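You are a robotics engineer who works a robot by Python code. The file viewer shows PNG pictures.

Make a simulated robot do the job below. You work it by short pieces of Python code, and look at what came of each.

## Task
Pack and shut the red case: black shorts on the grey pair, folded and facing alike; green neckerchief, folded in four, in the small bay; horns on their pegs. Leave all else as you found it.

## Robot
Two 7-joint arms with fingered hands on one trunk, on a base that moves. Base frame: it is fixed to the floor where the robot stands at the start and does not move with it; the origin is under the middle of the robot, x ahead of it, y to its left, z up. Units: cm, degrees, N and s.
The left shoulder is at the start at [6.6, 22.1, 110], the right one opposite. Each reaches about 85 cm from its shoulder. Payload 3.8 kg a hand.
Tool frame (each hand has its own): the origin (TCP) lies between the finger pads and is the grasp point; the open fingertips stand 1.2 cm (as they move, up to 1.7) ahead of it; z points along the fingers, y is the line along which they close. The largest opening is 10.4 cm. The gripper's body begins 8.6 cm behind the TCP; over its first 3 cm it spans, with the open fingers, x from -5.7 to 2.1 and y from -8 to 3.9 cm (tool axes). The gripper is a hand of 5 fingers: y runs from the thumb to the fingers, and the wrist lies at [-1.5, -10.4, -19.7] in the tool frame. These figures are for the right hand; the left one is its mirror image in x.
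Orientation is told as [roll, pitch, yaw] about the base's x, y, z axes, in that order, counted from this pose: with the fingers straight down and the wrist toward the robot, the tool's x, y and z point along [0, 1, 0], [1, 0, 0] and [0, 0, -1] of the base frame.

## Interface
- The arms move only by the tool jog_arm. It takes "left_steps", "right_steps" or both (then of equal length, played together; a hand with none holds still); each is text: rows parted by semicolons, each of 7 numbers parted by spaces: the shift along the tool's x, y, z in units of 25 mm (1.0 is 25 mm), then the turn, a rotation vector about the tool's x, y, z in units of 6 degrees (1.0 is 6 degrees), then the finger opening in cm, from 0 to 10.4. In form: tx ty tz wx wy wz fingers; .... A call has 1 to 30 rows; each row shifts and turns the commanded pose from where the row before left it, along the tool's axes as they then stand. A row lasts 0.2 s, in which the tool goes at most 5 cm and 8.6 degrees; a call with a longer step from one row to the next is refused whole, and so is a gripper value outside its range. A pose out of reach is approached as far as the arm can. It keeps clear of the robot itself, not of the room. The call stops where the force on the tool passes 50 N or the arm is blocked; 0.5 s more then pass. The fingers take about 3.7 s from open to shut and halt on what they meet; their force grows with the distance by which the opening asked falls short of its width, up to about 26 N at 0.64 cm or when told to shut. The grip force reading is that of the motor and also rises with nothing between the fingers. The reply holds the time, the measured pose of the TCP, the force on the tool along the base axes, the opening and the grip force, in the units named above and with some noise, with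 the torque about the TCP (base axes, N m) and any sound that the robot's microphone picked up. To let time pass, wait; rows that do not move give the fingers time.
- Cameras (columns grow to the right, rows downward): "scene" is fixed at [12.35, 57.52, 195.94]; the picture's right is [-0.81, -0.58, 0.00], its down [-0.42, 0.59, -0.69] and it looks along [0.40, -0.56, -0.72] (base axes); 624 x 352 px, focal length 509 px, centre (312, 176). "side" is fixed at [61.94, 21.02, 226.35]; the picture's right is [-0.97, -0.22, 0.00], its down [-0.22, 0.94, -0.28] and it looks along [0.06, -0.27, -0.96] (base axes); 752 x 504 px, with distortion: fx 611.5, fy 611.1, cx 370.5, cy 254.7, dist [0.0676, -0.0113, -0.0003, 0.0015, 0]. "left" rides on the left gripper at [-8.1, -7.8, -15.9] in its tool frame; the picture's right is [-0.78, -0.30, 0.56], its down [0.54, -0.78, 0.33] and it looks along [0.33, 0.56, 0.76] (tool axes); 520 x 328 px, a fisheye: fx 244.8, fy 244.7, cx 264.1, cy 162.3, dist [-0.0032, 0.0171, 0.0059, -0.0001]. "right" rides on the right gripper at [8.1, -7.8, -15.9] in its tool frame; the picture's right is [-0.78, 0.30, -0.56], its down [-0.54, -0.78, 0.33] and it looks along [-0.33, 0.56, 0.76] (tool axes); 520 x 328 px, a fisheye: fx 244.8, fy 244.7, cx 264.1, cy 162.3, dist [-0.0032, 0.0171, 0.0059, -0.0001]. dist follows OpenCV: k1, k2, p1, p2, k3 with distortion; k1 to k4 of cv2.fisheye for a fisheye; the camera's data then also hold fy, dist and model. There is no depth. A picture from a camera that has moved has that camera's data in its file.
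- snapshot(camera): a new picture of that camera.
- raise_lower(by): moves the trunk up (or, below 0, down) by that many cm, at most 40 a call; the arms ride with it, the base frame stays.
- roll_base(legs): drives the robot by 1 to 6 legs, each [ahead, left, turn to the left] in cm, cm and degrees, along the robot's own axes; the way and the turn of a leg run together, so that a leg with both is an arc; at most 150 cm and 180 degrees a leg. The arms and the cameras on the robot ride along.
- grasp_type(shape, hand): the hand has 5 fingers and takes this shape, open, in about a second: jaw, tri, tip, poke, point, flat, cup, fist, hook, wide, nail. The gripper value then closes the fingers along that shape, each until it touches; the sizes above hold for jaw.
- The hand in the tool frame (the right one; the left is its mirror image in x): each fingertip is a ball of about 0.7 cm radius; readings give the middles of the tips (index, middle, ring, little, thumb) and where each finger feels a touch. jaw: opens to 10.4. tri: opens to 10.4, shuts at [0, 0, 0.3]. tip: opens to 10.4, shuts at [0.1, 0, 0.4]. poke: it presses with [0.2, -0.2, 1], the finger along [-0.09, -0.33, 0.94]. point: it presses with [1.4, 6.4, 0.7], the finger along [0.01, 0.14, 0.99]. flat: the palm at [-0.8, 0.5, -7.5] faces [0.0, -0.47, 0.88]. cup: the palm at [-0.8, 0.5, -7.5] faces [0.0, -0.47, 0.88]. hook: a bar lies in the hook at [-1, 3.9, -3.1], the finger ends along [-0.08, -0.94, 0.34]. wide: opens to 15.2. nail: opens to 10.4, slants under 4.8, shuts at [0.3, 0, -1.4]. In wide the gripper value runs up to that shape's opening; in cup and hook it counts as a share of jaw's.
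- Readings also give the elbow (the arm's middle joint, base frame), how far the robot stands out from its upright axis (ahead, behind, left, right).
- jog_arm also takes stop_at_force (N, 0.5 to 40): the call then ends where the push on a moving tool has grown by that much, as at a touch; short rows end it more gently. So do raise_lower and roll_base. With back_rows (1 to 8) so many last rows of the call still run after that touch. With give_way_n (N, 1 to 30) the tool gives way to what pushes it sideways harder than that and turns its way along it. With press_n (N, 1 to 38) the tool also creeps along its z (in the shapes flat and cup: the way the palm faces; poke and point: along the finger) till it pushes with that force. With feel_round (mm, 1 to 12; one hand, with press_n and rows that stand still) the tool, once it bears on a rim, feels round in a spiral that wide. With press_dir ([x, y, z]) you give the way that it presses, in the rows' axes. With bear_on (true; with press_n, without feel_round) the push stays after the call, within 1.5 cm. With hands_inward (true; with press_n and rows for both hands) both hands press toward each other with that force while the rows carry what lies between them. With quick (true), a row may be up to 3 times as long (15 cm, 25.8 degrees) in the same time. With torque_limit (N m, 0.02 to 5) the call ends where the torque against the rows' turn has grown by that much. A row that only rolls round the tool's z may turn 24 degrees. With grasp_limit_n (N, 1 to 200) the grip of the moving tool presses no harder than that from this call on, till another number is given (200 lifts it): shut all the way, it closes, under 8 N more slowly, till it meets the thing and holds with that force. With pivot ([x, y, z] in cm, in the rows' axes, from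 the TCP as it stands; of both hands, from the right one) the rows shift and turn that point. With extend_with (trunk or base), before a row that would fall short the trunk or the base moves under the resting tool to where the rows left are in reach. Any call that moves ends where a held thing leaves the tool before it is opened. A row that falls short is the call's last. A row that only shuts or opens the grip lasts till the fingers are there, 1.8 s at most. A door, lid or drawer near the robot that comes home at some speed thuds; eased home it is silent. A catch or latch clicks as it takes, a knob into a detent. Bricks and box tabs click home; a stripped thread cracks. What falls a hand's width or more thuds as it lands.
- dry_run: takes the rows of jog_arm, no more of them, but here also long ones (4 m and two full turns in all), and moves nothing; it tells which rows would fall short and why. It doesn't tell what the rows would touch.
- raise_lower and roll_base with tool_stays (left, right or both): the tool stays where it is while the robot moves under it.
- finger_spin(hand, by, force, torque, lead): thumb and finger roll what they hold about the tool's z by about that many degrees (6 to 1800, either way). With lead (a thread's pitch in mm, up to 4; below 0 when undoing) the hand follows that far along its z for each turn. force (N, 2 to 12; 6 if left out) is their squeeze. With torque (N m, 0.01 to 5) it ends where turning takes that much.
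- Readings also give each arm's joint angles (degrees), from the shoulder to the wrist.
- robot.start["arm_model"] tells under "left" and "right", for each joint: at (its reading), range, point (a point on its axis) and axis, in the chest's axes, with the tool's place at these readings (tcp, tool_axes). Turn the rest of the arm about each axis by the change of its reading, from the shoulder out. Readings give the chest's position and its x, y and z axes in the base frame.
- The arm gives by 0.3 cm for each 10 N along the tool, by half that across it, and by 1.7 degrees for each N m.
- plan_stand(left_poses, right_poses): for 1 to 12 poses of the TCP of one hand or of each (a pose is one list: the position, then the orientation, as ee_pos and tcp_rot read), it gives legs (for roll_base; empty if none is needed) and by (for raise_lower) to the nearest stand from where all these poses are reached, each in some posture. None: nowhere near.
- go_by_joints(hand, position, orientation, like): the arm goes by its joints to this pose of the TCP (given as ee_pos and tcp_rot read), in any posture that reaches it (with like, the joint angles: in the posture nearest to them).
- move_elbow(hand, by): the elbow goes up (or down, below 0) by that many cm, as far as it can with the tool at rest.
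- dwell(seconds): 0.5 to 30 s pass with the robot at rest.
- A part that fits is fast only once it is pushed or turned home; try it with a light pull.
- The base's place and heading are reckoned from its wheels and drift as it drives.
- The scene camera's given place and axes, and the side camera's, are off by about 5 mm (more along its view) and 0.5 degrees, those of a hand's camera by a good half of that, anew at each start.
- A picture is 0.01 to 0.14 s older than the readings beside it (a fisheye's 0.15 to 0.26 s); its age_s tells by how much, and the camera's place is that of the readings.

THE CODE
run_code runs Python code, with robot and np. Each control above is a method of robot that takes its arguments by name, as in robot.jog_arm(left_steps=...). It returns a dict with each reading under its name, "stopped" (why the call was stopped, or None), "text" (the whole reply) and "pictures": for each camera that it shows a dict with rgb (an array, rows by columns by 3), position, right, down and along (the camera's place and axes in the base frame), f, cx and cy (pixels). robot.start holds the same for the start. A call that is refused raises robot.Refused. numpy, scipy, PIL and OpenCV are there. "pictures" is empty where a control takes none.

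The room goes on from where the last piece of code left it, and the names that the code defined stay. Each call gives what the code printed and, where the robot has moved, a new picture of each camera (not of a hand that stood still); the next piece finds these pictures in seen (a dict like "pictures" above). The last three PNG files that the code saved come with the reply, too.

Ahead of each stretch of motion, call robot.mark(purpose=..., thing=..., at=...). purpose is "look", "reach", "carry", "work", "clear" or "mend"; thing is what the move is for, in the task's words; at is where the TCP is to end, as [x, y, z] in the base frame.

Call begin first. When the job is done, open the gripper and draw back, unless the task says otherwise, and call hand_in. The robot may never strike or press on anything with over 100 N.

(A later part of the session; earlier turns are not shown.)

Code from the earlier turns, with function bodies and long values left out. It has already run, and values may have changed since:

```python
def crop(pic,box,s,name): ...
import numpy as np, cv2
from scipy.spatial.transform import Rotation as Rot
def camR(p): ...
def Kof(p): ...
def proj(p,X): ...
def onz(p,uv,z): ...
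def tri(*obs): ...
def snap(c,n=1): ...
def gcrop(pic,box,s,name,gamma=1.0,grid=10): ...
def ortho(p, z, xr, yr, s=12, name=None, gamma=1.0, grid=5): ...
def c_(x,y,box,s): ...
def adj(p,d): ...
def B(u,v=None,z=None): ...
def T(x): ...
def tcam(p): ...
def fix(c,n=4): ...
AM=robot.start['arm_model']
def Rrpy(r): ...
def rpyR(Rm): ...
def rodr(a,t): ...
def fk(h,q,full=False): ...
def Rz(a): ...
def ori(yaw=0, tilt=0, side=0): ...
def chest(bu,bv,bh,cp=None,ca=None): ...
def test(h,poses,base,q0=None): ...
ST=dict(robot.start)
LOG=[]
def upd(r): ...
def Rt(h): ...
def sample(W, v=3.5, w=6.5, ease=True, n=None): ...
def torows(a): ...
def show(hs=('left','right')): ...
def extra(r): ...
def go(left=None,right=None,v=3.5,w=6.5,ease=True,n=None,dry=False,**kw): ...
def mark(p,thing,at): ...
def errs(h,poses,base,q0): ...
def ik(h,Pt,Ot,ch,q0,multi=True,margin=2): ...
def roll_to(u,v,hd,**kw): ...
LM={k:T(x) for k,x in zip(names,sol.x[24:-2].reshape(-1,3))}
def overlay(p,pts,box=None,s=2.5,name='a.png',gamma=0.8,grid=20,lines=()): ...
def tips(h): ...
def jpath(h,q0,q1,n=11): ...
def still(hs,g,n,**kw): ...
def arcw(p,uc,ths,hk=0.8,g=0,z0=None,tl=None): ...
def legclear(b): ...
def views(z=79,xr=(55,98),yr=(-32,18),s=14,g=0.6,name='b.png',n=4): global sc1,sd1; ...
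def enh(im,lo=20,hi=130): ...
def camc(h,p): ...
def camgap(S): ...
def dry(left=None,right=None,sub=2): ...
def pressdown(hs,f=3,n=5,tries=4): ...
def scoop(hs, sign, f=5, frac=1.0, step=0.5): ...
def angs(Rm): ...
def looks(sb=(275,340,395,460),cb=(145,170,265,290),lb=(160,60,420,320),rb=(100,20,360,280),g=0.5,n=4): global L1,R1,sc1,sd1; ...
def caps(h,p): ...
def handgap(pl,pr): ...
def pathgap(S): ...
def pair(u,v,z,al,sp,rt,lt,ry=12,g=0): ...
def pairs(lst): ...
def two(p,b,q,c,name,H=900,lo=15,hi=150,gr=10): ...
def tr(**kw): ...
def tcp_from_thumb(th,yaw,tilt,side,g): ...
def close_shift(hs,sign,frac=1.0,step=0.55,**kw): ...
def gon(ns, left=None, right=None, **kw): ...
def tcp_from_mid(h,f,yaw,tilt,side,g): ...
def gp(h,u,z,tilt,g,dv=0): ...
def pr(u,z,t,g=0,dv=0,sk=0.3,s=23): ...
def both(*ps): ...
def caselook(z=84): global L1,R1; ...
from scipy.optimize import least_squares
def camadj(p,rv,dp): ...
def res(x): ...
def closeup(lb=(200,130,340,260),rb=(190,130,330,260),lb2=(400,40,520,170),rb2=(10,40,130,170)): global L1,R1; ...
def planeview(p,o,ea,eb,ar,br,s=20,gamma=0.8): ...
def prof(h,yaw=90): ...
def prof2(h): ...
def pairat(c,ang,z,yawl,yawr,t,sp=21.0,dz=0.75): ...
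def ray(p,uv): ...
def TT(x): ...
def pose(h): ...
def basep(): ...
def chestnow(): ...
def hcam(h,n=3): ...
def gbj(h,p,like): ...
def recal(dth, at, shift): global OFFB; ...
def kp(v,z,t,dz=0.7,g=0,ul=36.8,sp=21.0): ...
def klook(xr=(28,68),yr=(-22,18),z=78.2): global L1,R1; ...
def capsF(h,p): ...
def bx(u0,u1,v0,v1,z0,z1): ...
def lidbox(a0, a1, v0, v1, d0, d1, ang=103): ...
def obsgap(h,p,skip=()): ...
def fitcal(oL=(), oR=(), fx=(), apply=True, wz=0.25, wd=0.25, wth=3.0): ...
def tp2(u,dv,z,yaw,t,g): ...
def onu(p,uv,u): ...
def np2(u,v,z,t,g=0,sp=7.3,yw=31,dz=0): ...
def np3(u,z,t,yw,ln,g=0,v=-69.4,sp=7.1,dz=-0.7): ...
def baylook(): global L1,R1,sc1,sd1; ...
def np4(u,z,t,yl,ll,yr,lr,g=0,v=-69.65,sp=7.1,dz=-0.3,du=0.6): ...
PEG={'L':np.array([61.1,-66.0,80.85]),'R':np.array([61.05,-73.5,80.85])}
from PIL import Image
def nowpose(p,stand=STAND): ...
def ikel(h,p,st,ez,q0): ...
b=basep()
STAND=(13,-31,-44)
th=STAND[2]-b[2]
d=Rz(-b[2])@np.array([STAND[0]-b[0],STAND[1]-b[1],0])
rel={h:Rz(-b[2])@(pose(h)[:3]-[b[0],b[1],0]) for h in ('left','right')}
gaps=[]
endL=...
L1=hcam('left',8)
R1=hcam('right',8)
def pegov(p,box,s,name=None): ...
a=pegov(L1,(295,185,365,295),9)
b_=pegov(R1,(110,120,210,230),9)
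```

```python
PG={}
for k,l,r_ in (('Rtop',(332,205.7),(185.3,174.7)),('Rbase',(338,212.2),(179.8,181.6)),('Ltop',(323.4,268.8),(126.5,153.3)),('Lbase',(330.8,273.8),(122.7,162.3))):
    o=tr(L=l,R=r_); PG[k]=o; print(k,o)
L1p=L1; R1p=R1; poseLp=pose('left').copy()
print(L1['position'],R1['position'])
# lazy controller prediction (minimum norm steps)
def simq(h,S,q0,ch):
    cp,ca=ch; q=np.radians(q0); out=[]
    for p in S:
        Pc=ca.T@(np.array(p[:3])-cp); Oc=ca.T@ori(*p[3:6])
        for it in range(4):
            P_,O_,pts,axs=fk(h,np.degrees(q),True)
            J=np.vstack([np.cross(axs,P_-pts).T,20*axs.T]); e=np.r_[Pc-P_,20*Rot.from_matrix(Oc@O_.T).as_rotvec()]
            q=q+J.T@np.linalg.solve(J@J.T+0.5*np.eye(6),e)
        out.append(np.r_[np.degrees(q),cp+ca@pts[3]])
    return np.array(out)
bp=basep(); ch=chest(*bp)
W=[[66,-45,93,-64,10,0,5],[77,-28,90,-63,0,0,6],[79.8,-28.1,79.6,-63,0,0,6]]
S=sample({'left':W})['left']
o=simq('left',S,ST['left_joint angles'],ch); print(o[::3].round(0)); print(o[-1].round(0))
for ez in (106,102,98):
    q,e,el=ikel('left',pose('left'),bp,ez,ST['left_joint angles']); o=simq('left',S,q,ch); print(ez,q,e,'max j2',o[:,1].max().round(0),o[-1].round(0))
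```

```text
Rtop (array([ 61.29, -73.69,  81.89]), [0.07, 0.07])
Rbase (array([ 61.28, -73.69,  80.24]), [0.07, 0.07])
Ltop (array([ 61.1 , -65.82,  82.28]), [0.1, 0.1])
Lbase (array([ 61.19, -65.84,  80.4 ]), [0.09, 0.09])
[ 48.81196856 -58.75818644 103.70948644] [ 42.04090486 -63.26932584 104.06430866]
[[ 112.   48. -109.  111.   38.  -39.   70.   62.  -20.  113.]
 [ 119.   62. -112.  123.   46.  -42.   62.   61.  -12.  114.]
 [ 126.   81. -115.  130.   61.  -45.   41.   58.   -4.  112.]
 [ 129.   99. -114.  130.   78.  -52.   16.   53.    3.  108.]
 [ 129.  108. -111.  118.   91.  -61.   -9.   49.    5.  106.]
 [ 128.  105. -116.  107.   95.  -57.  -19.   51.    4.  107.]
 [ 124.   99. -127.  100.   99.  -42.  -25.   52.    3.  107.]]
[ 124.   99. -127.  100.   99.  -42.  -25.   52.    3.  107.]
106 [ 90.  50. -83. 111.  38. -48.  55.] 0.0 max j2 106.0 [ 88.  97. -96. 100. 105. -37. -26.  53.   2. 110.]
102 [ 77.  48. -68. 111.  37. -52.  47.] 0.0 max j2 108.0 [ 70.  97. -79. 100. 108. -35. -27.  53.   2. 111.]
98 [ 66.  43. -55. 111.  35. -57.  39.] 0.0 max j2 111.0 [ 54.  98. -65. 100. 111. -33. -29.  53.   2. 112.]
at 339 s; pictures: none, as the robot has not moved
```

```python
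last=None
for i,l in enumerate(LOG):
    if 'right_joint angles' in l and l['time_s']<150:
        q=np.round(l['right_joint angles'])
        if last is None or np.abs(q-last).max()>12:
            print(i,l['time_s'],q,np.round(l['right_elbow']),np.round(l['right_ee_pos']),np.round(l['right_tcp_rot']),l.get('stopped')); last=q
```

```text
0 1.6 [ 42. 113. -11. 139.  93. -60.  48.] [ 26. -55. 121.] [ 55. -23. 102.] [ 0. -1. 18.] None
1 4.5 [-52. 143.  48. 140.  45. -68. 115.] [ 47. -36. 120.] [48. -5. 82.] [ 0.  0. 19.] None
2 6.8 [-30. 122.  45. 141.  65. -70.  94.] [ 40. -46. 122.] [ 54. -12.  92.] [-0. -0.  8.] None
3 10.3 [ 68.  49. -64. 139.  38. -98.  75.] [ 45. -42. 100.] [50. -5. 88.] [ 0. -0. 18.] None
4 12.4 [ 59.  49. -74. 138.  23. -93.  79.] [ 43. -42.  96.] [48. -5. 80.] [-0.  0. 19.] None
8 20.9 [ 79.  36. -58. 113.  45. -98.  60.] [ 48. -35. 102.] [61. -0. 95.] [ 0.  0. 18.] None
9 23.3 [ 95.  11. -58.  51.  55. -94.  32.] [ 49. -22. 108.] [73.  4. 96.] [ 0. 20. 19.] None
10 26.7 [  80.   39.  -51.  103.   61. -110.   62.] [ 66. -28. 103.] [73.  4. 96.] [ 0. 20. 18.] None
11 30.1 [ 89.  15. -63.  36.  63. -92.  30.] [ 65. -15. 105.] [85.  8. 83.] [ 0. 36. 19.] None
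14 34.5 [ 88.  31. -66.  72.  50. -82.  50.] [ 67. -23. 105.] [88. 10. 91.] [-0.  6. 18.] None
15 38.0 [ 84.  14. -58.  41.  92. -78. -58.] [ 64. -15. 103.] [79. 18. 84.] [  5.   0. 110.] None
24 58.8 [ 83.  20. -57.  59.  87. -76. -40.] [ 65. -18. 103.] [77. 19. 89.] [  3.  -0. 103.] None
25 61.4 [ 86.  -3. -69.  44.  83. -63. -33.] [ 60.  -7. 104.] [66. 33. 84.] [  0.   2. 105.] None
30 71.8 [ 98.  20. -73.  69.  95. -75. -24.] [ 66. -17. 110.] [70. 22. 96.] [  0.   5. 105.] None
31 75.2 [119.  26. -63.  67. 103. -97. -17.] [ 65. -21. 120.] [ 71.  12. 119.] [-0.  5. 99.] None
35 94.0 [127.  35. -75.  92.  82. -96.  64.] [ 65. -27. 122.] [ 71.  10. 119.] [ 8.  0. 27.] None
36 97.9 [ 126.   16.  -83.   47.  108. -114.   38.] [ 63. -17. 122.] [ 71.  10. 116.] [10. 40. 38.] None
37 105.3 [121.  33. -89.  85.  98. -91.  58.] [ 66. -25. 119.] [ 70.  11. 105.] [ 7. 24. 31.] None
38 109.8 [ 109.   40. -106.  136.   63.  -79.  112.] [ 67. -27. 112.] [53.  5. 84.] [ 7. 15. 24.] None
42 117.3 [121.  55. -95. 137.  79. -86.  92.] [ 55. -38. 116.] [50. -2. 96.] [ 4. 10. 24.] None
43 121.3 [ 103.   23. -104.   72.   62.  -60.   67.] [ 56. -22. 110.] [73. 15. 83.] [ 0.  1. 26.] None
50 137.5 [112.   8. -93.  64.  73. -68.  49.] [ 53. -15. 115.] [64. 26. 98.] [-0.  0. 43.] None
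51 141.4 [ 87.  -4. -88.  46.  34.  -9.  55.] [ 49. -10. 103.] [59. 42. 89.] [ 12. -38.  67.] None
52 147.1 [ 107.   36. -108.   96.   55.  -67.   78.] [ 57. -29. 112.] [69.  8. 84.] [-4.  0. 24.] None
at 339 s; pictures: none, as the robot has not moved
```

```python
H1=np.array([79.8,-28.1]); H2=np.array([91.5,-33.8])
WL=[[69.5,-50,92.5,-66,9,0,4.8],[76.5,-31.5,91,-64,1,0,5.8],[79.3,-28.0,88,-63,0,0,6.0]]
WR=[[50.5,-83,93.5,0,22,0,4],[49.3,-89,94.8,17,22,0,4],[49,-90,95,20,22,0,4]]
S=sample({'left':WL,'right':WR})
print(len(S['left']),pathgap(S),min(obsgap('left',p) for p in S['left']),min(obsgap('right',p) for p in S['right']))
o=simq('left',S['left'],ST['left_joint angles'],chest(*basep())); print(o[::3].round(0)); print(o[-1].round(0))
_=dry(left=WL,right=WR,sub=5)
print(handgap([61.2,-73.6,82.3,-63,0,0,4],WR[-1]),handgap([61.2,-73.6,90,-63,0,0,4],WR[-1]))
```

```text
16 (4.3, 'cam', 'cam') (1.6, 'lit', 'lidL') (8.0, 'idx', 'front')
[[ 112.   48. -109.  111.   38.  -39.   70.   62.  -20.  113.]
 [ 120.   60. -114.  116.   54.  -38.   55.   62.  -14.  114.]
 [ 127.   75. -118.  118.   73.  -41.   30.   59.   -6.  113.]
 [ 131.   90. -118.  118.   85.  -50.    8.   55.   -0.  110.]
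 [ 132.  102. -116.  112.   92.  -59.   -9.   52.    3.  107.]
 [ 131.  103. -118.  104.   96.  -57.  -20.   51.    4.  107.]]
[ 131.  103. -118.  104.   96.  -57.  -20.   51.    4.  107.]
15 rows: every row is in reach
(14.9, 'knu', 'idx') (13.7, 'idx', 'idx')
at 339 s; pictures: scene, side
```

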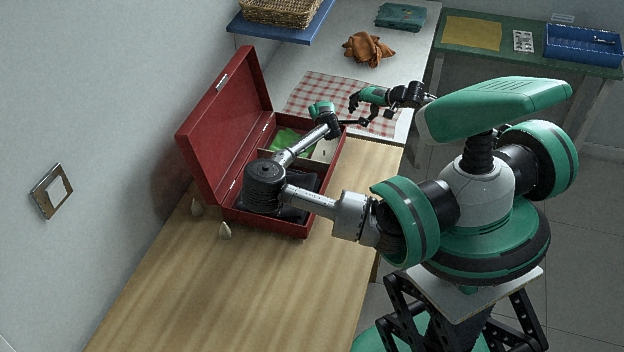

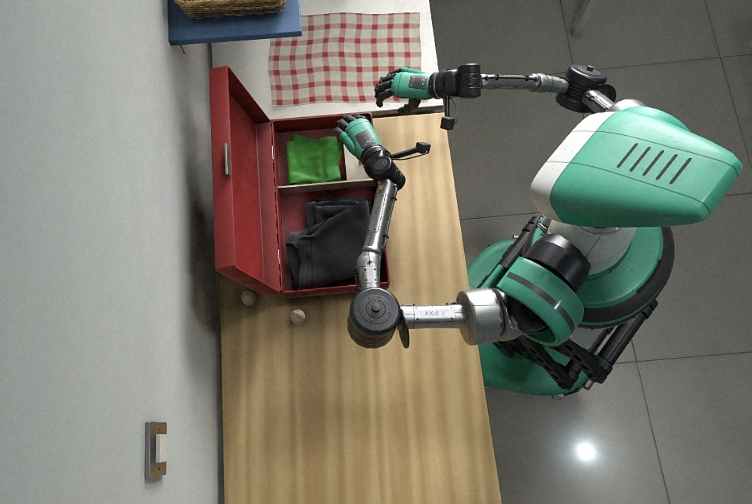

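```python
WL=[[68.5,-50,92,-66,9,0,4.8],[75,-31,90.3,-64,1,0,5.8],[79.2,-27.6,87.5,-63,0,0,6.0]]
S=sample({'left':WL,'right':WR}); print(min(obsgap('left',p) for p in S['left']))
mark('reach','horn',WL[-1])
r=go(left=WL,right=WR,v=3.3)
print(T(ST['left_elbow']))
L1=hcam('left',6); R1=hcam('right',4); sd1=fix('side'); sc1=fix('scene')
def ring(c,r,z,n=24): return [np.array([c[0]+r*np.cos(a),c[1]+r*np.sin(a),z]) for a in np.linspace(0,2*np.pi,n,endpoint=False)]
pts=[LM[k] for k in LM if k.startswith(('case','div','lid','peg','horn','table','handle','shelf'))]
overlay(L1,pts+ring(H1,1.8,77.8,12)+ring(H2,1.8,77.8,12),s=3,name='a.png')
overlay(R1,pts,s=3,name='b.png');
```

```text
(2.4, 'rng', 'lidL')
   | left joints allow a turn about the tool's z of: [150.0, -180.0]
   | right joints allow a turn about the tool's z of: [180.0, -30.0]
t 343.0 stopped None base [ 12.8 -30.5 -44.6]
  left [79.16, -27.55, 87.44, -63.04, 0.1, 0.0] w 5.79 gf 0.1 F [0.3, -0.8, 0.2] q [129.0, 106.0, -116.0, 106.0, 95.0, -57.0, -20.0]
  right [48.96, -89.98, 94.96, 19.86, 22.3, -0.1] w 3.96 gf 0.0 F [-0.0, -0.1, 0.2] q [73.0, 32.0, -32.0, 62.0, 94.0, -74.0, -53.0]
[ 50.76499869   3.5979589  106.3       ]
at 343 s; pictures: scene, right, left, side, a.png, b.png
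```

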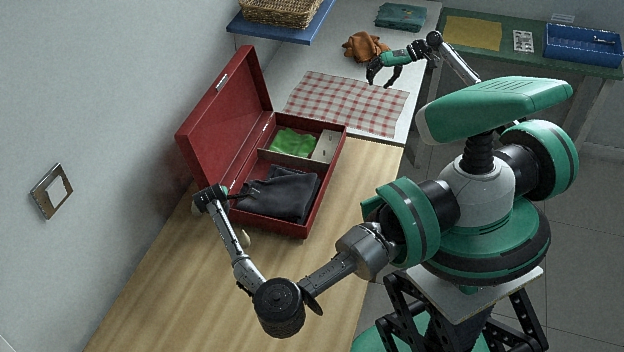

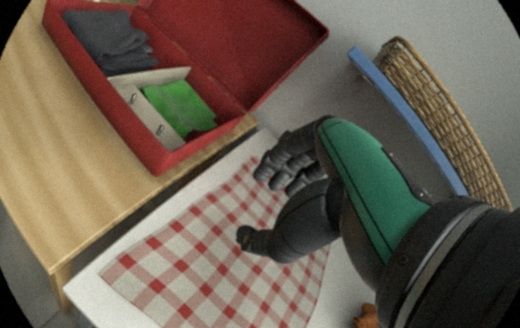

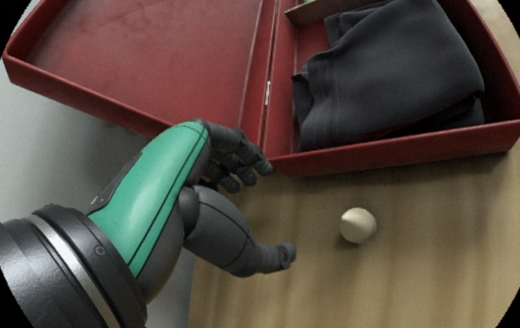

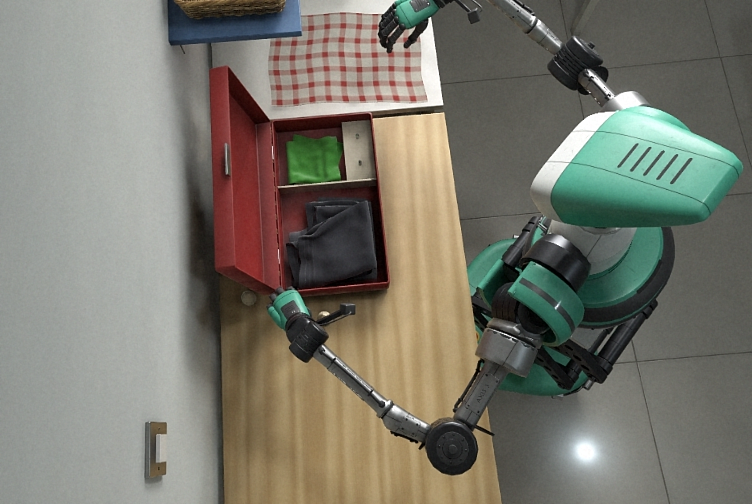

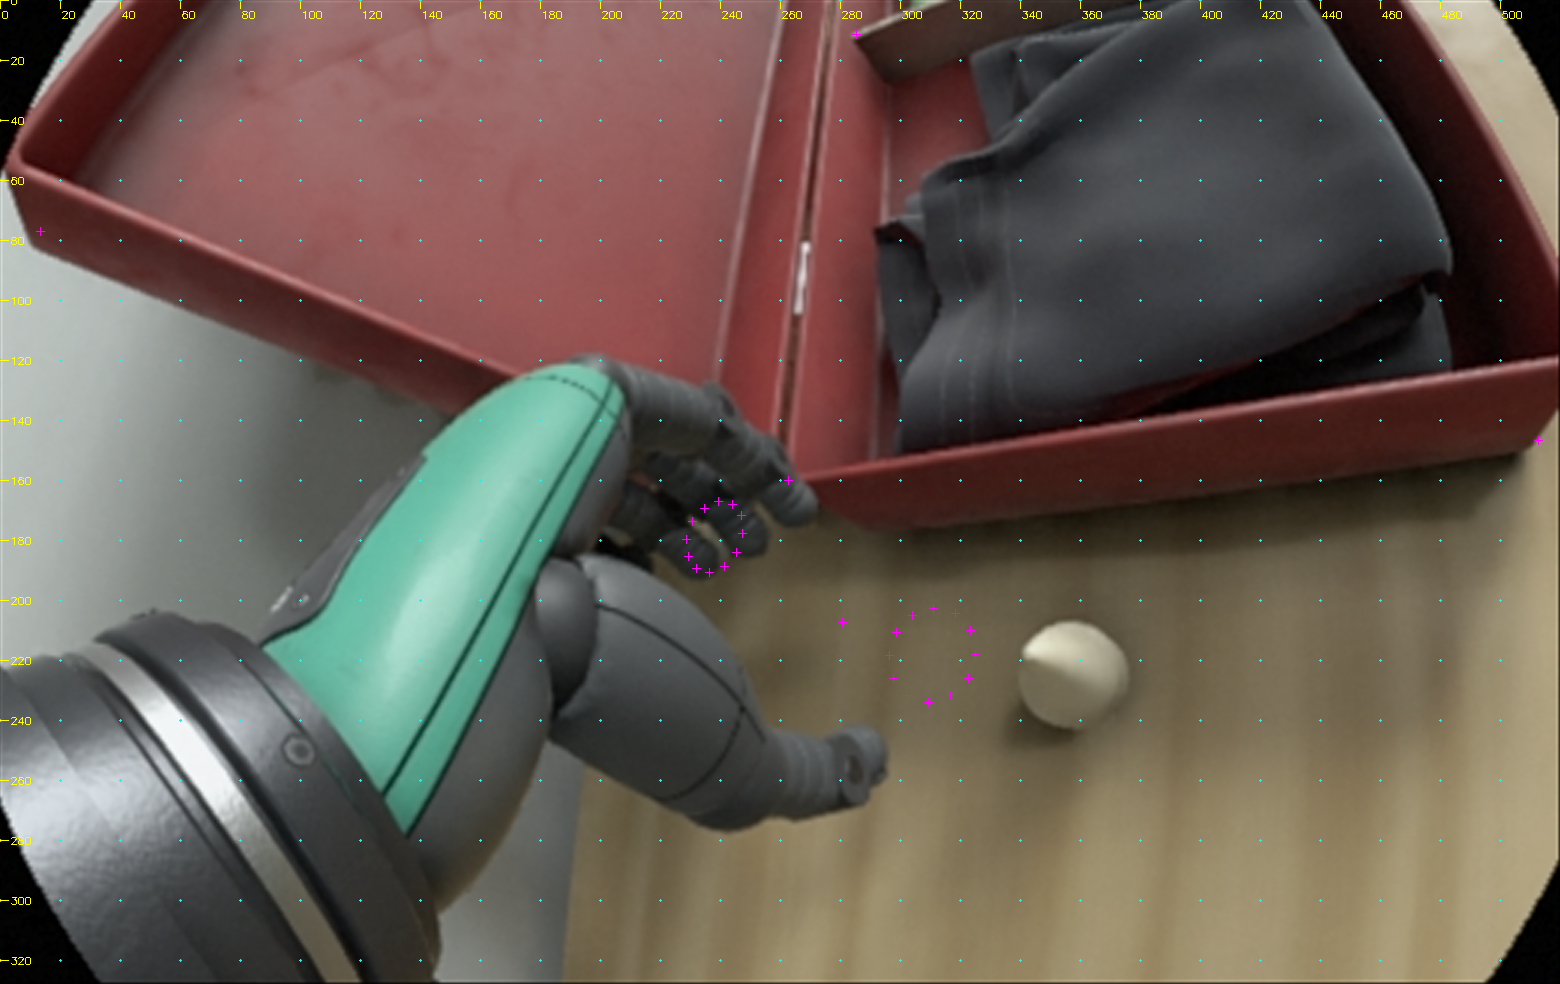

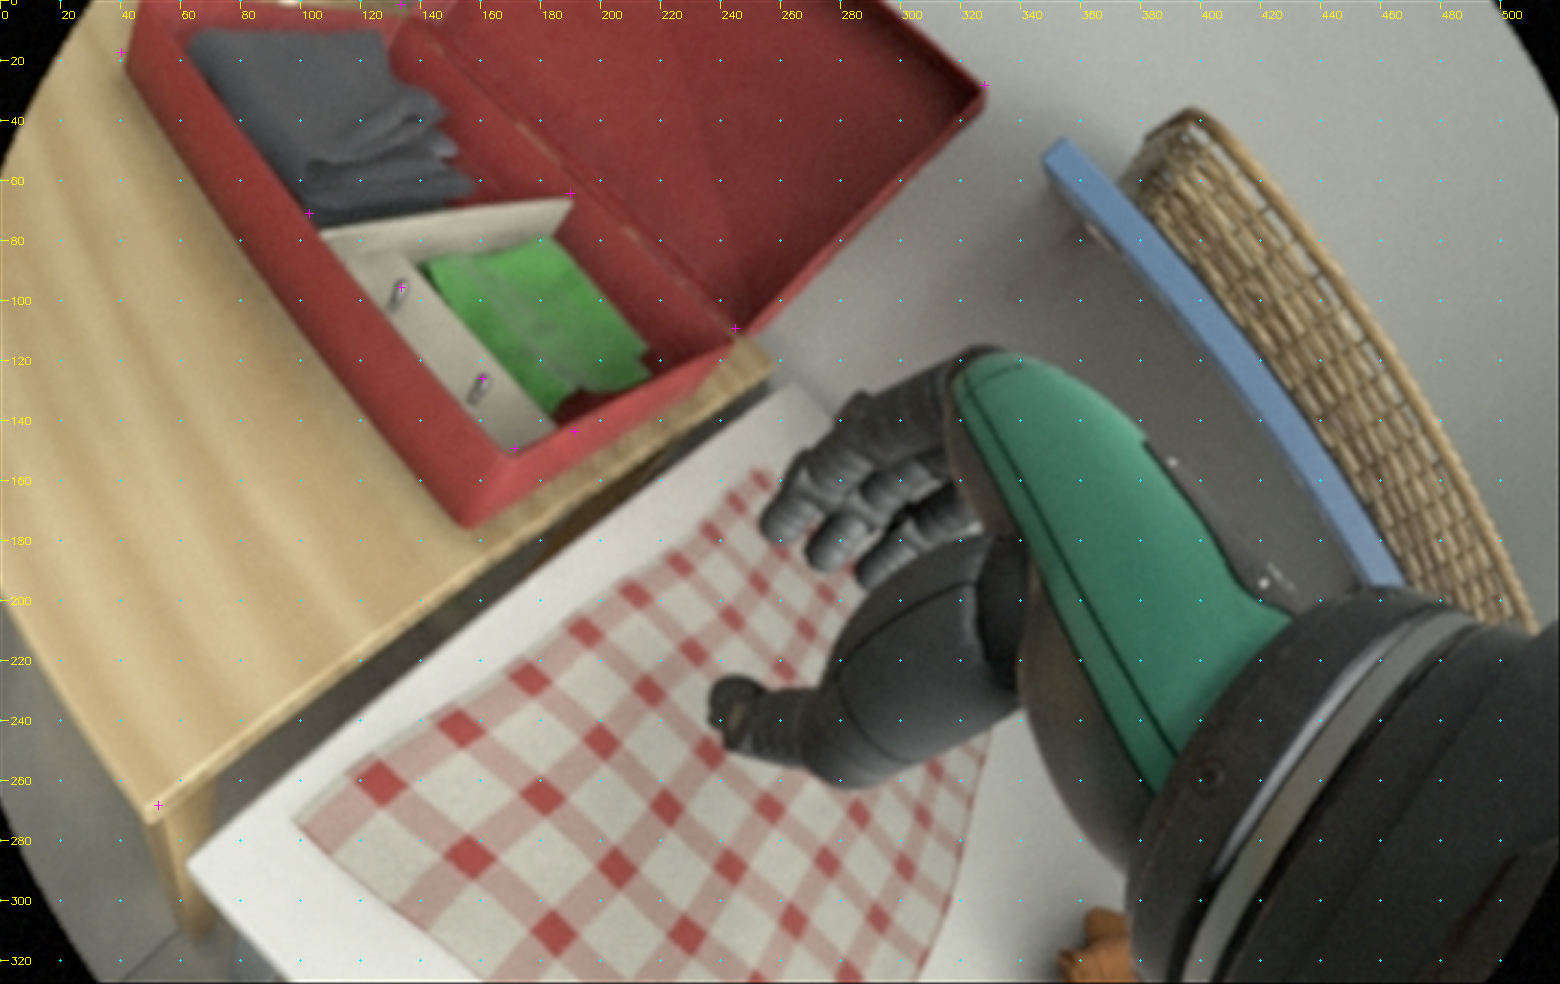

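```python
print(r['text'])
L1=hcam('left',8); sd1=fix('side',6); sc1=fix('scene',6)
a=gcrop(L1,(325,195,390,255),12,None,0.9,10); b_=gcrop(sd1,(305,300,345,330),24,None,0.9,10); c_=gcrop(sc1,(225,220,265,260),18,None,0.9,10)
Image.fromarray(np.hstack([a,b_])).save('a.png'); Image.fromarray(c_).save('b.png')
print(L1['position'])
for z in (77.8,79.8): print(z,onz(L1,(358,225),z))
print(onz(L1,(341.5,218),84.2))
```

```text
time_s: 343.0
left_ee_pos: [83.92, -1.37, 87.44]
left_tcp_rot: [0.0, -0.1, -44.2]
left_wrist_force: [0.5, -0.7, 0.2]
left_wrist_torque: [0.1, 0.07, -0.01]
left_grip_width: 5.79
left_gripper_force: 0.1
left_shape: jaw
left_fingertips: [[-0.57, 3.55, 0.38], [1.09, 3.68, 0.44], [2.84, 3.76, 0.07], [4.36, 3.92, -1.18], [0.08, -3.66, 0.34]]
left_joint angles: [128.7, 106.1, -116.4, 105.9, 95.0, -56.8, -20.2]
left_elbow: [47.0, 19.52, 106.3]
right_ee_pos: [75.94, -70.31, 95.66]
right_tcp_rot: [-0.1, -22.3, 38.7]
right_wrist_force: [0.0, -0.1, 0.2]
right_wrist_torque: [-0.02, 0.03, 0.02]
right_grip_width: 3.96
right_gripper_force: 0.0
right_shape: jaw
right_fingertips: [[0.67, 2.72, 0.36], [-1.17, 2.71, 0.37], [-2.71, 2.82, 0.1], [-4.31, 2.97, -1.17], [0.04, -2.82, 0.36]]
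right_joint angles: [73.2, 32.0, -32.2, 62.2, 94.1, -74.0, -53.1]
right_elbow: [34.01, -71.11, 100.2]
left joints allow a turn about the tool's z of: [150.0, -180.0]
right joints allow a turn about the tool's z of: [180.0, -30.0]
trunk travel left (down, up): [-18.2, 27.4]
robot x, y, heading: [22.21, -25.55, -25.8]
stands out: [74.0, 36.0, 58.0, 43.0]
chest position: [25.06, -26.44, 110.79]
chest axes: [[0.8817, -0.4297, -0.195], [0.4381, 0.8989, -0.0001], [0.1754, -0.0853, 0.9808]]
[ 68.28934913 -24.4159909  103.25268209]
77.8 [ 74.24600372 -27.24757987  77.8       ]
79.8 [ 73.7779466 -27.0250816  79.8      ]
[ 74.13895857 -27.14022309  84.2       ]
at 343 s; pictures: a.png, b.png
```

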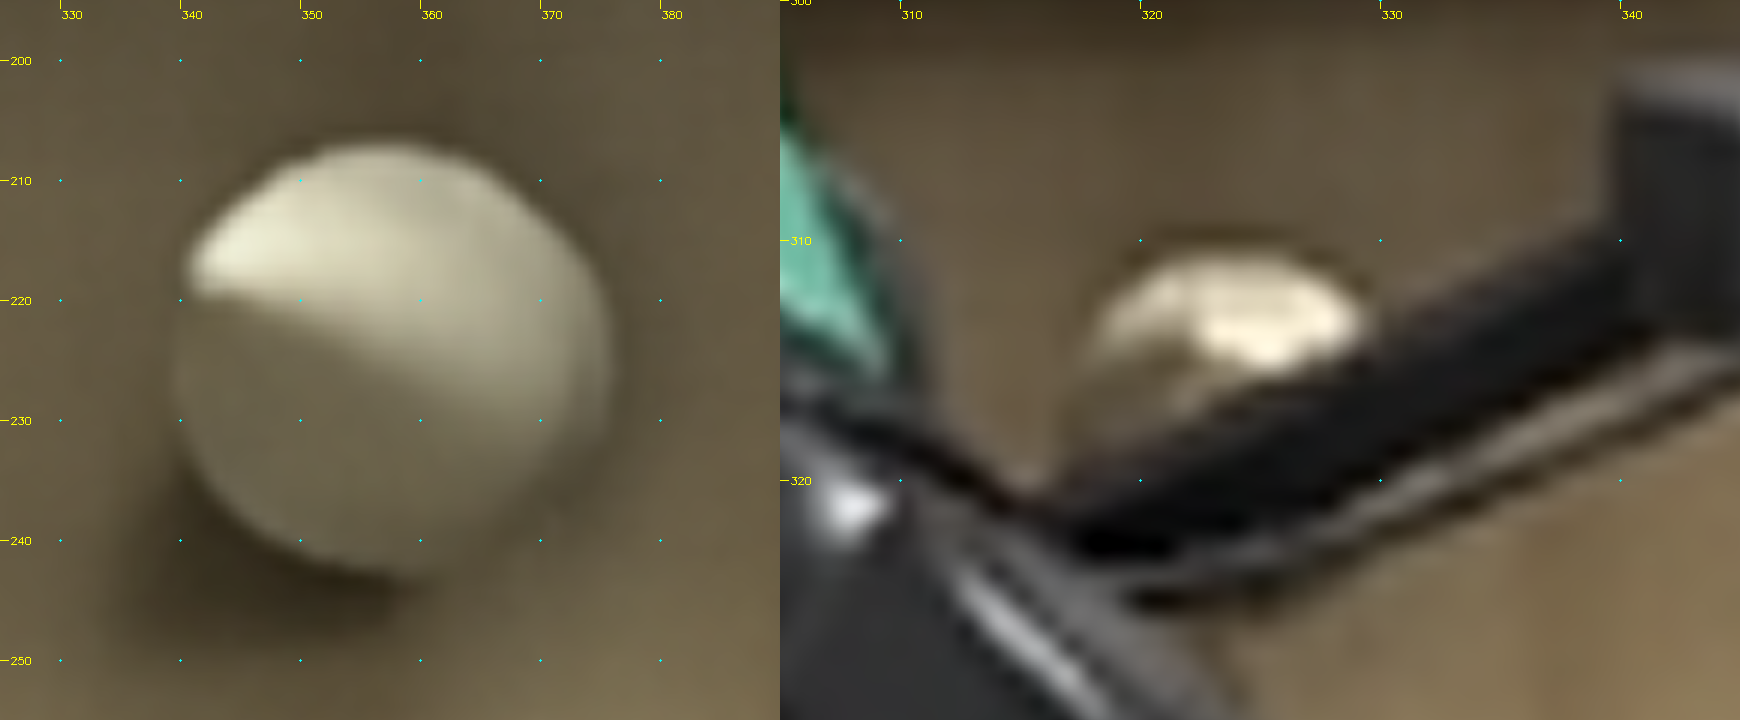

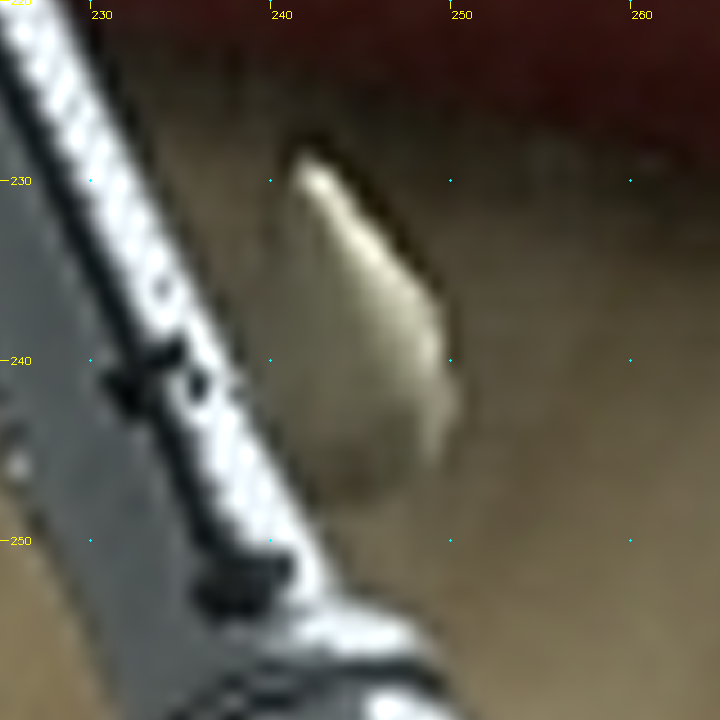

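```python
H1=np.array([74.05,-27.13])
def hornpts(c,z0,r=1.7,n=16): return ring(c,r,z0,n)+ring(c,r,z0+2.2,n)+[np.array([c[0],c[1],z0+6.4])]
a=overlay(L1,hornpts(H1,77.75),(325,195,390,255),12,None,0.9,10)
print('scene',proj(sc1,[*H1,84.2]),'side',proj(sd1,[*H1,79.9]))
def tcp_for(c,z,yaw,off=(0.2,0.05),tilt=0,side=0):
    o=ori(yaw,tilt,side); p=np.array([c[0],c[1],z])-o[:,0]*off[0]-o[:,1]*off[1]; return [p[0],p[1],z,yaw,tilt,side]
G=tcp_for(H1,79.65,-63)
WL=[[G[0]+1.3,G[1]-0.1,85.6,-63,0,0,5.8],[G[0],G[1],82,-63,0,0,5.5],G+[5.2]]
S=sample({'left':WL}); print(min(obsgap('left',p,skip=('table',)) for p in S['left']),np.round(G,2))
mark('reach','horn',G)
r=go(left=WL,v=1.9)
L1=hcam('left',6)
b_=overlay(L1,hornpts(H1,77.75),(230,160,330,280),6,None,0.9,10)
Image.fromarray(np.hstack([a,b_])).save('a.png')
```

```text
scene [240.28486877 228.87232542] side [320.82137958 317.23417124]
(1.3, 'idx', 'lw') [ 73.85 -27.18  79.65 -63.     0.     0.  ]
   | left joints allow a turn about the tool's z of: [170.0, -160.0]
t 345.1 stopped None base [ 12.8 -30.5 -44.6]
  left [73.84, -27.17, 79.71, -63.04, 0.1, 0.1] w 5.19 gf 0.0 F [0.4, -0.8, 0.5] q [124.0, 113.0, -124.0, 116.0, 87.0, -46.0, -17.0]
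at 345 s; pictures: scene, left, side, a.png
```

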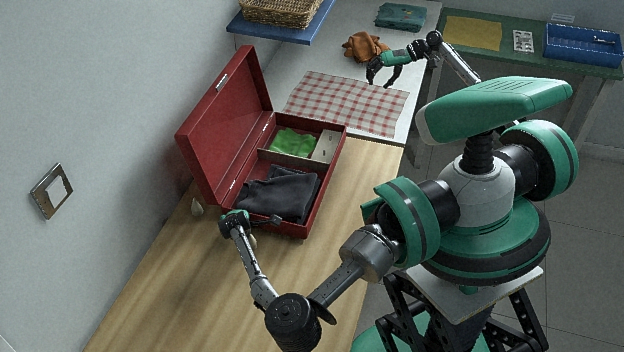

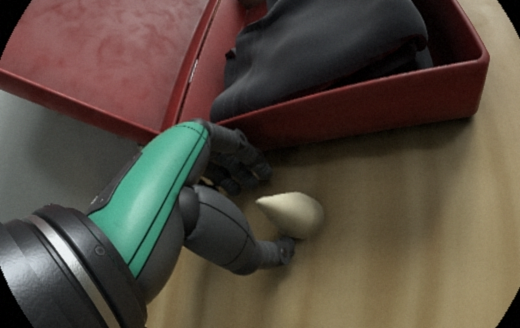

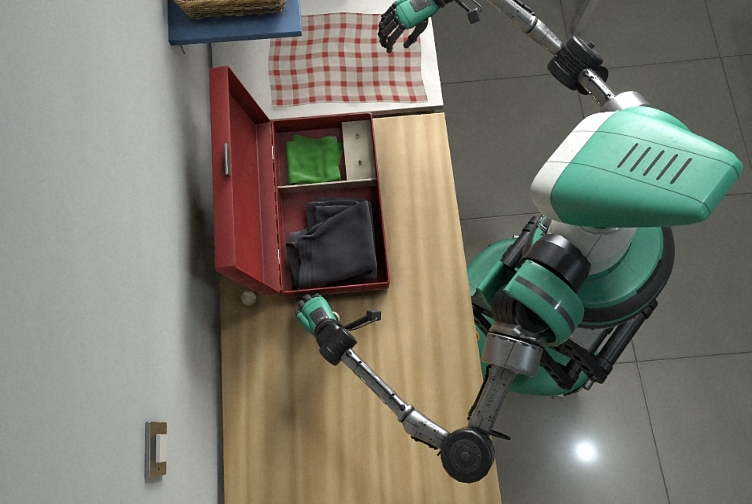

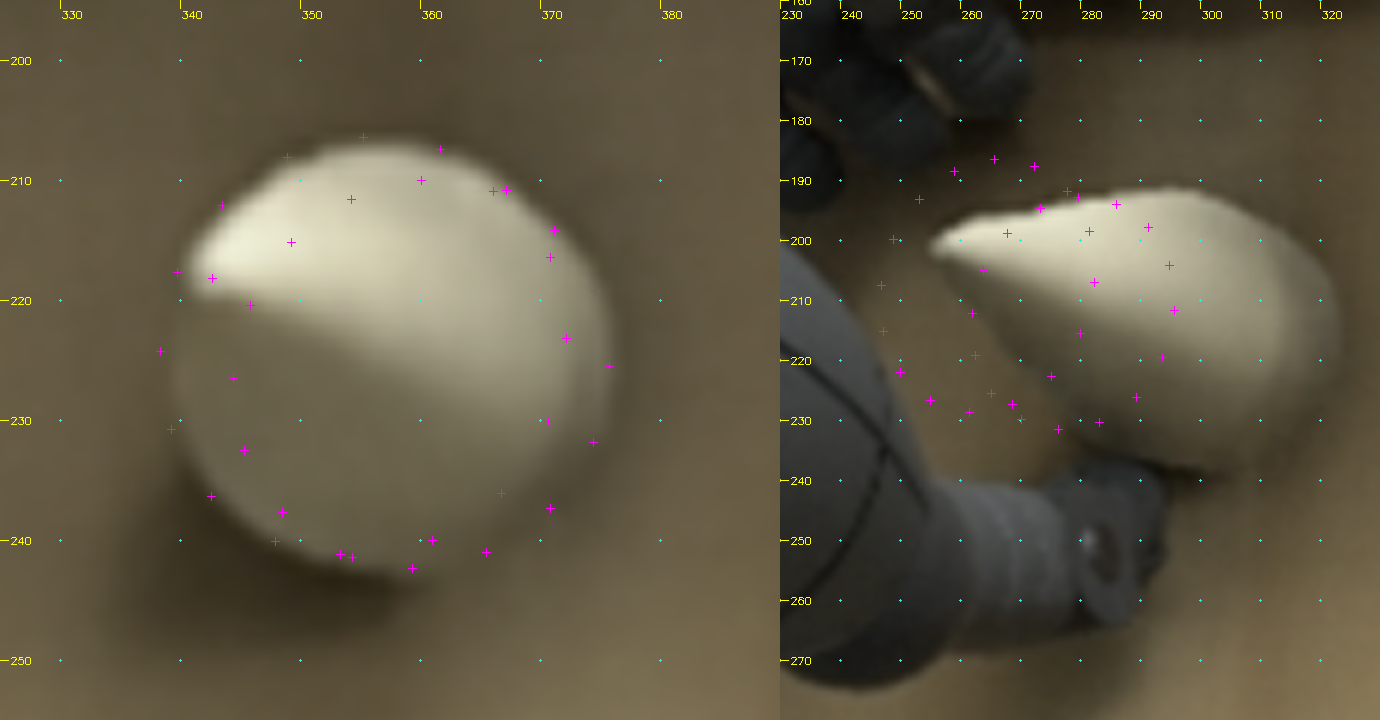

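```python
print(r['text'][:600])
La=L1
r=upd(robot.dwell(seconds=1.0)); extra(r)
L1=hcam('left',8)
print('diff',np.abs(La['rgb'][185:245,250:330].astype(float)-L1['rgb'][185:245,250:330]).mean())
print(onz(L1,(256.5,200.5),84.15), onz(L1,(300,216.5),78.8))
c=onz(L1,(256.5,200.5),84.15)[:2]
a=overlay(La,[],(240,175,335,255),9,None,0.8,10); b_=overlay(L1,hornpts(c,77.75),(240,175,335,255),9,None,0.8,10)
Image.fromarray(np.hstack([a,b_])).save('a.png')
```

```text
time_s: 345.1
left_ee_pos: [78.76, -2.73, 79.71]
left_tcp_rot: [0.1, -0.1, -44.2]
left_wrist_force: [0.6, -0.6, 0.5]
left_wrist_torque: [0.1, 0.1, -0.02]
left_grip_width: 5.19
left_gripper_force: 0.0
left_shape: jaw
left_fingertips: [[-0.63, 3.32, 0.41], [1.14, 3.22, 0.38], [2.72, 3.43, -0.09], [4.31, 3.66, -1.24], [0.07, -3.43, 0.28]]
left_joint angles: [123.5, 113.4, -124.2, 115.5, 86.6, -45.6, -17.3]
left_elbow: [43.2, 20.2, 104.9]
right_ee_pos: [75.96, -70.35, 95.71]
right_tcp_rot: [-0.1, -22.3, 38.7]
right_wrist_force: [0.4, 0.0, 0.3]
right_wrist_torque: [-0.04, 0.07, 0.05]
right_grip_wid
diff 3.3044444444444445
[ 71.64338118 -26.73489109  84.15      ] [ 71.41116076 -26.59460297  78.8       ]
at 346 s; pictures: scene, side, a.png
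```

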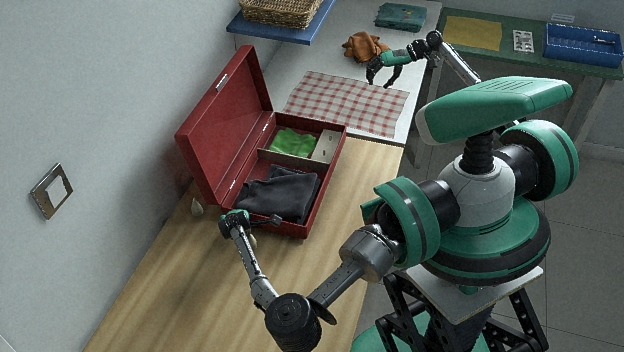

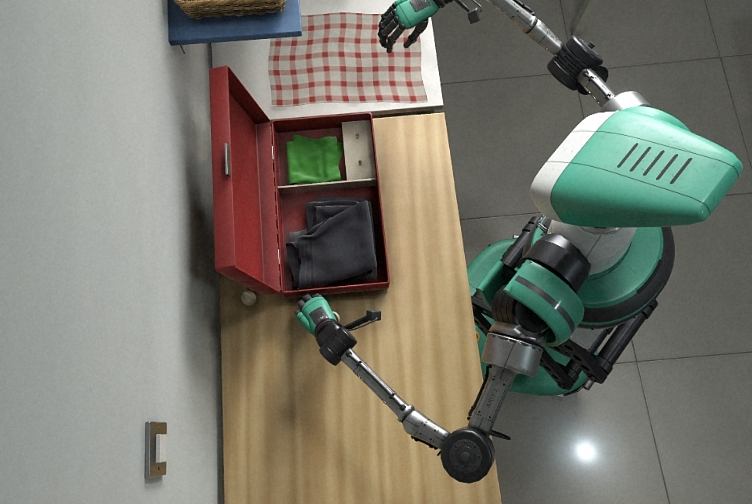

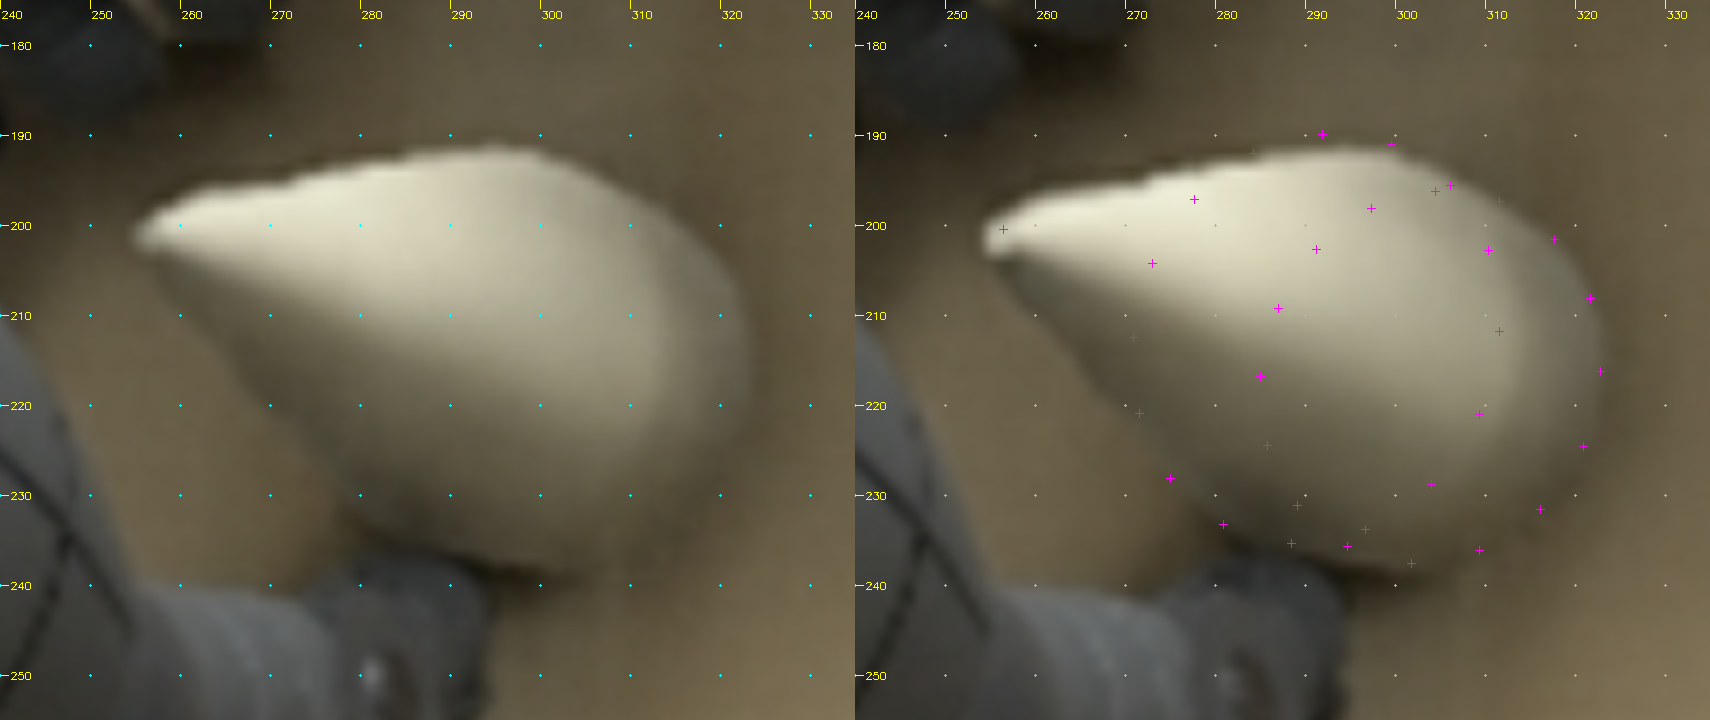

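```python
H1=np.array([71.6,-26.7])
G=tcp_for(H1,79.4,-63); p0=pose('left'); o=ori(-63,0,0)
mid=p0[:3]-o[:,1]*0.95-o[:,0]*0.6
mark('reach','horn',G)
r=gon([2,3],left=[[mid[0],mid[1],79.6,-63,0,0,5.2],G+[4.8]])
L1=hcam('left',6)
tp=tips('left')
overlay(L1,hornpts(H1,77.75)+list(tp),(210,150,320,270),8,'a.png',0.8,10);
```

```text
| left joints allow a turn about the tool's z of: [170.0, -150.0]
t 347.6 stopped None base [ 12.8 -30.5 -44.6]
  left [71.42, -26.84, 79.38, -63.04, 0.2, 0.1] w 4.8 gf 0.0 F [0.5, -0.9, 0.2] q [122.0, 118.0, -124.0, 120.0, 83.0, -46.0, -16.0]
at 348 s; pictures: scene, left, side, a.png
```

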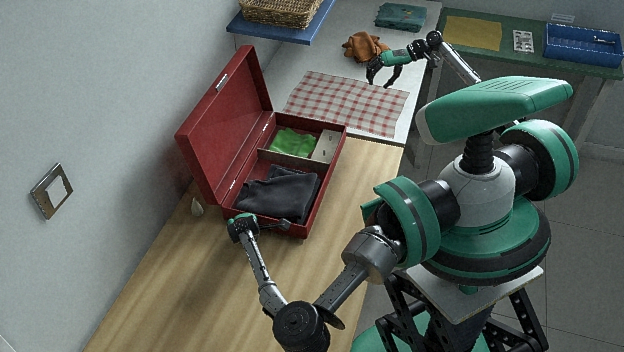

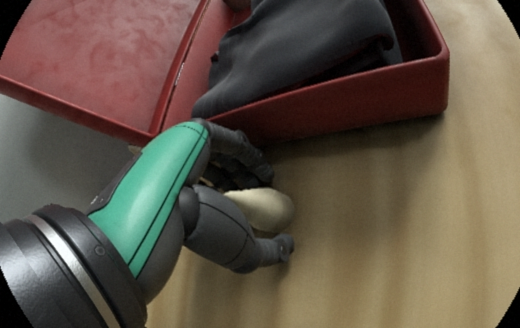

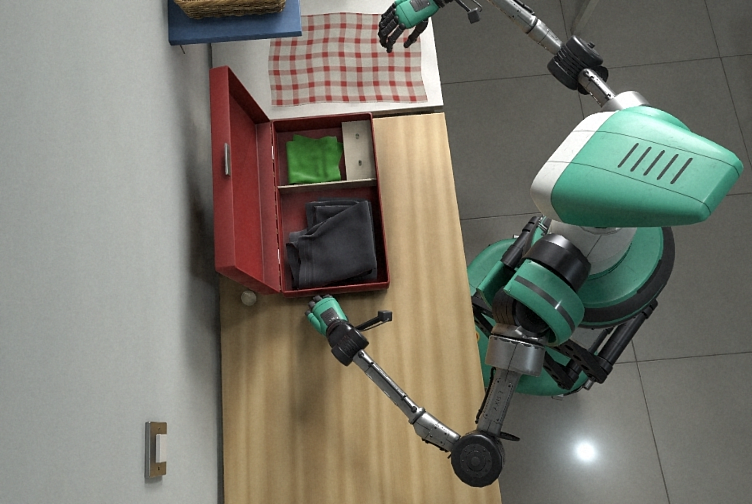

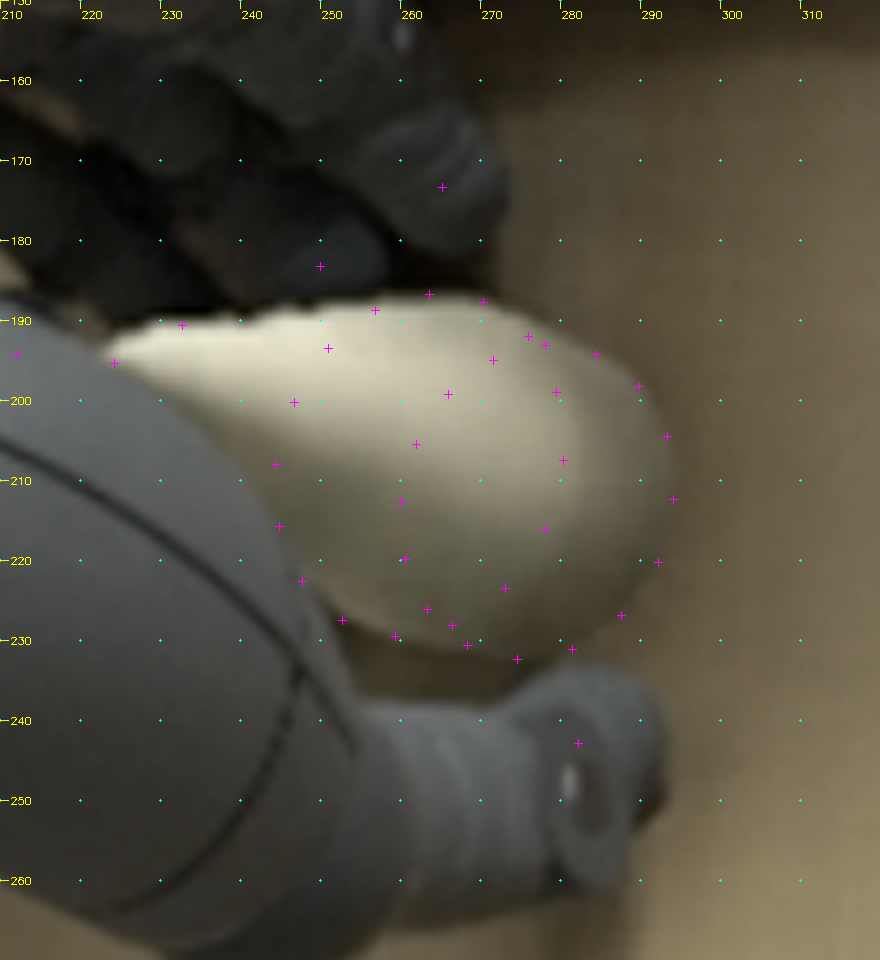

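```python
mark('reach','horn',G)
Lpre=L1
r=still(['left'],2.4,2,grasp_limit_n=16)
print(ST['left_fingertips']); print([l for l in r['text'].split('\n') if 'touch' in l or 'feel' in l])
L1=hcam('left',6); tp=tips('left')
overlay(L1,hornpts(H1,77.75)+list(tp),(210,150,320,270),8,'a.png',0.8,10);
```

```text
| left_touch: [[-0.45, 1.56, 0.43], [0.91, 1.6, 0.45], -, -, [-0.1, -1.5, 0.26]]
   | left joints allow a turn about the tool's z of: [170.0, -150.0]
t 349.5 stopped None base [ 12.8 -30.5 -44.6]
  left [71.42, -26.85, 79.36, -63.04, 0.1, 0.1] w 2.67 gf 12.9 F [0.3, -0.7, 0.4] q [122.0, 118.0, -124.0, 120.0, 83.0, -46.0, -16.0]
[[-0.59, 2.02, 0.33], [1.22, 2.12, 0.35], [2.78, 1.52, 0.02], [4.3, 1.71, -1.25], [-0.13, -2.06, 0.25]]
['left_touch: [[-0.45, 1.56, 0.43], [0.91, 1.6, 0.45], -, -, [-0.1, -1.5, 0.26]]']
at 349 s; pictures: scene, left, side, a.png
```

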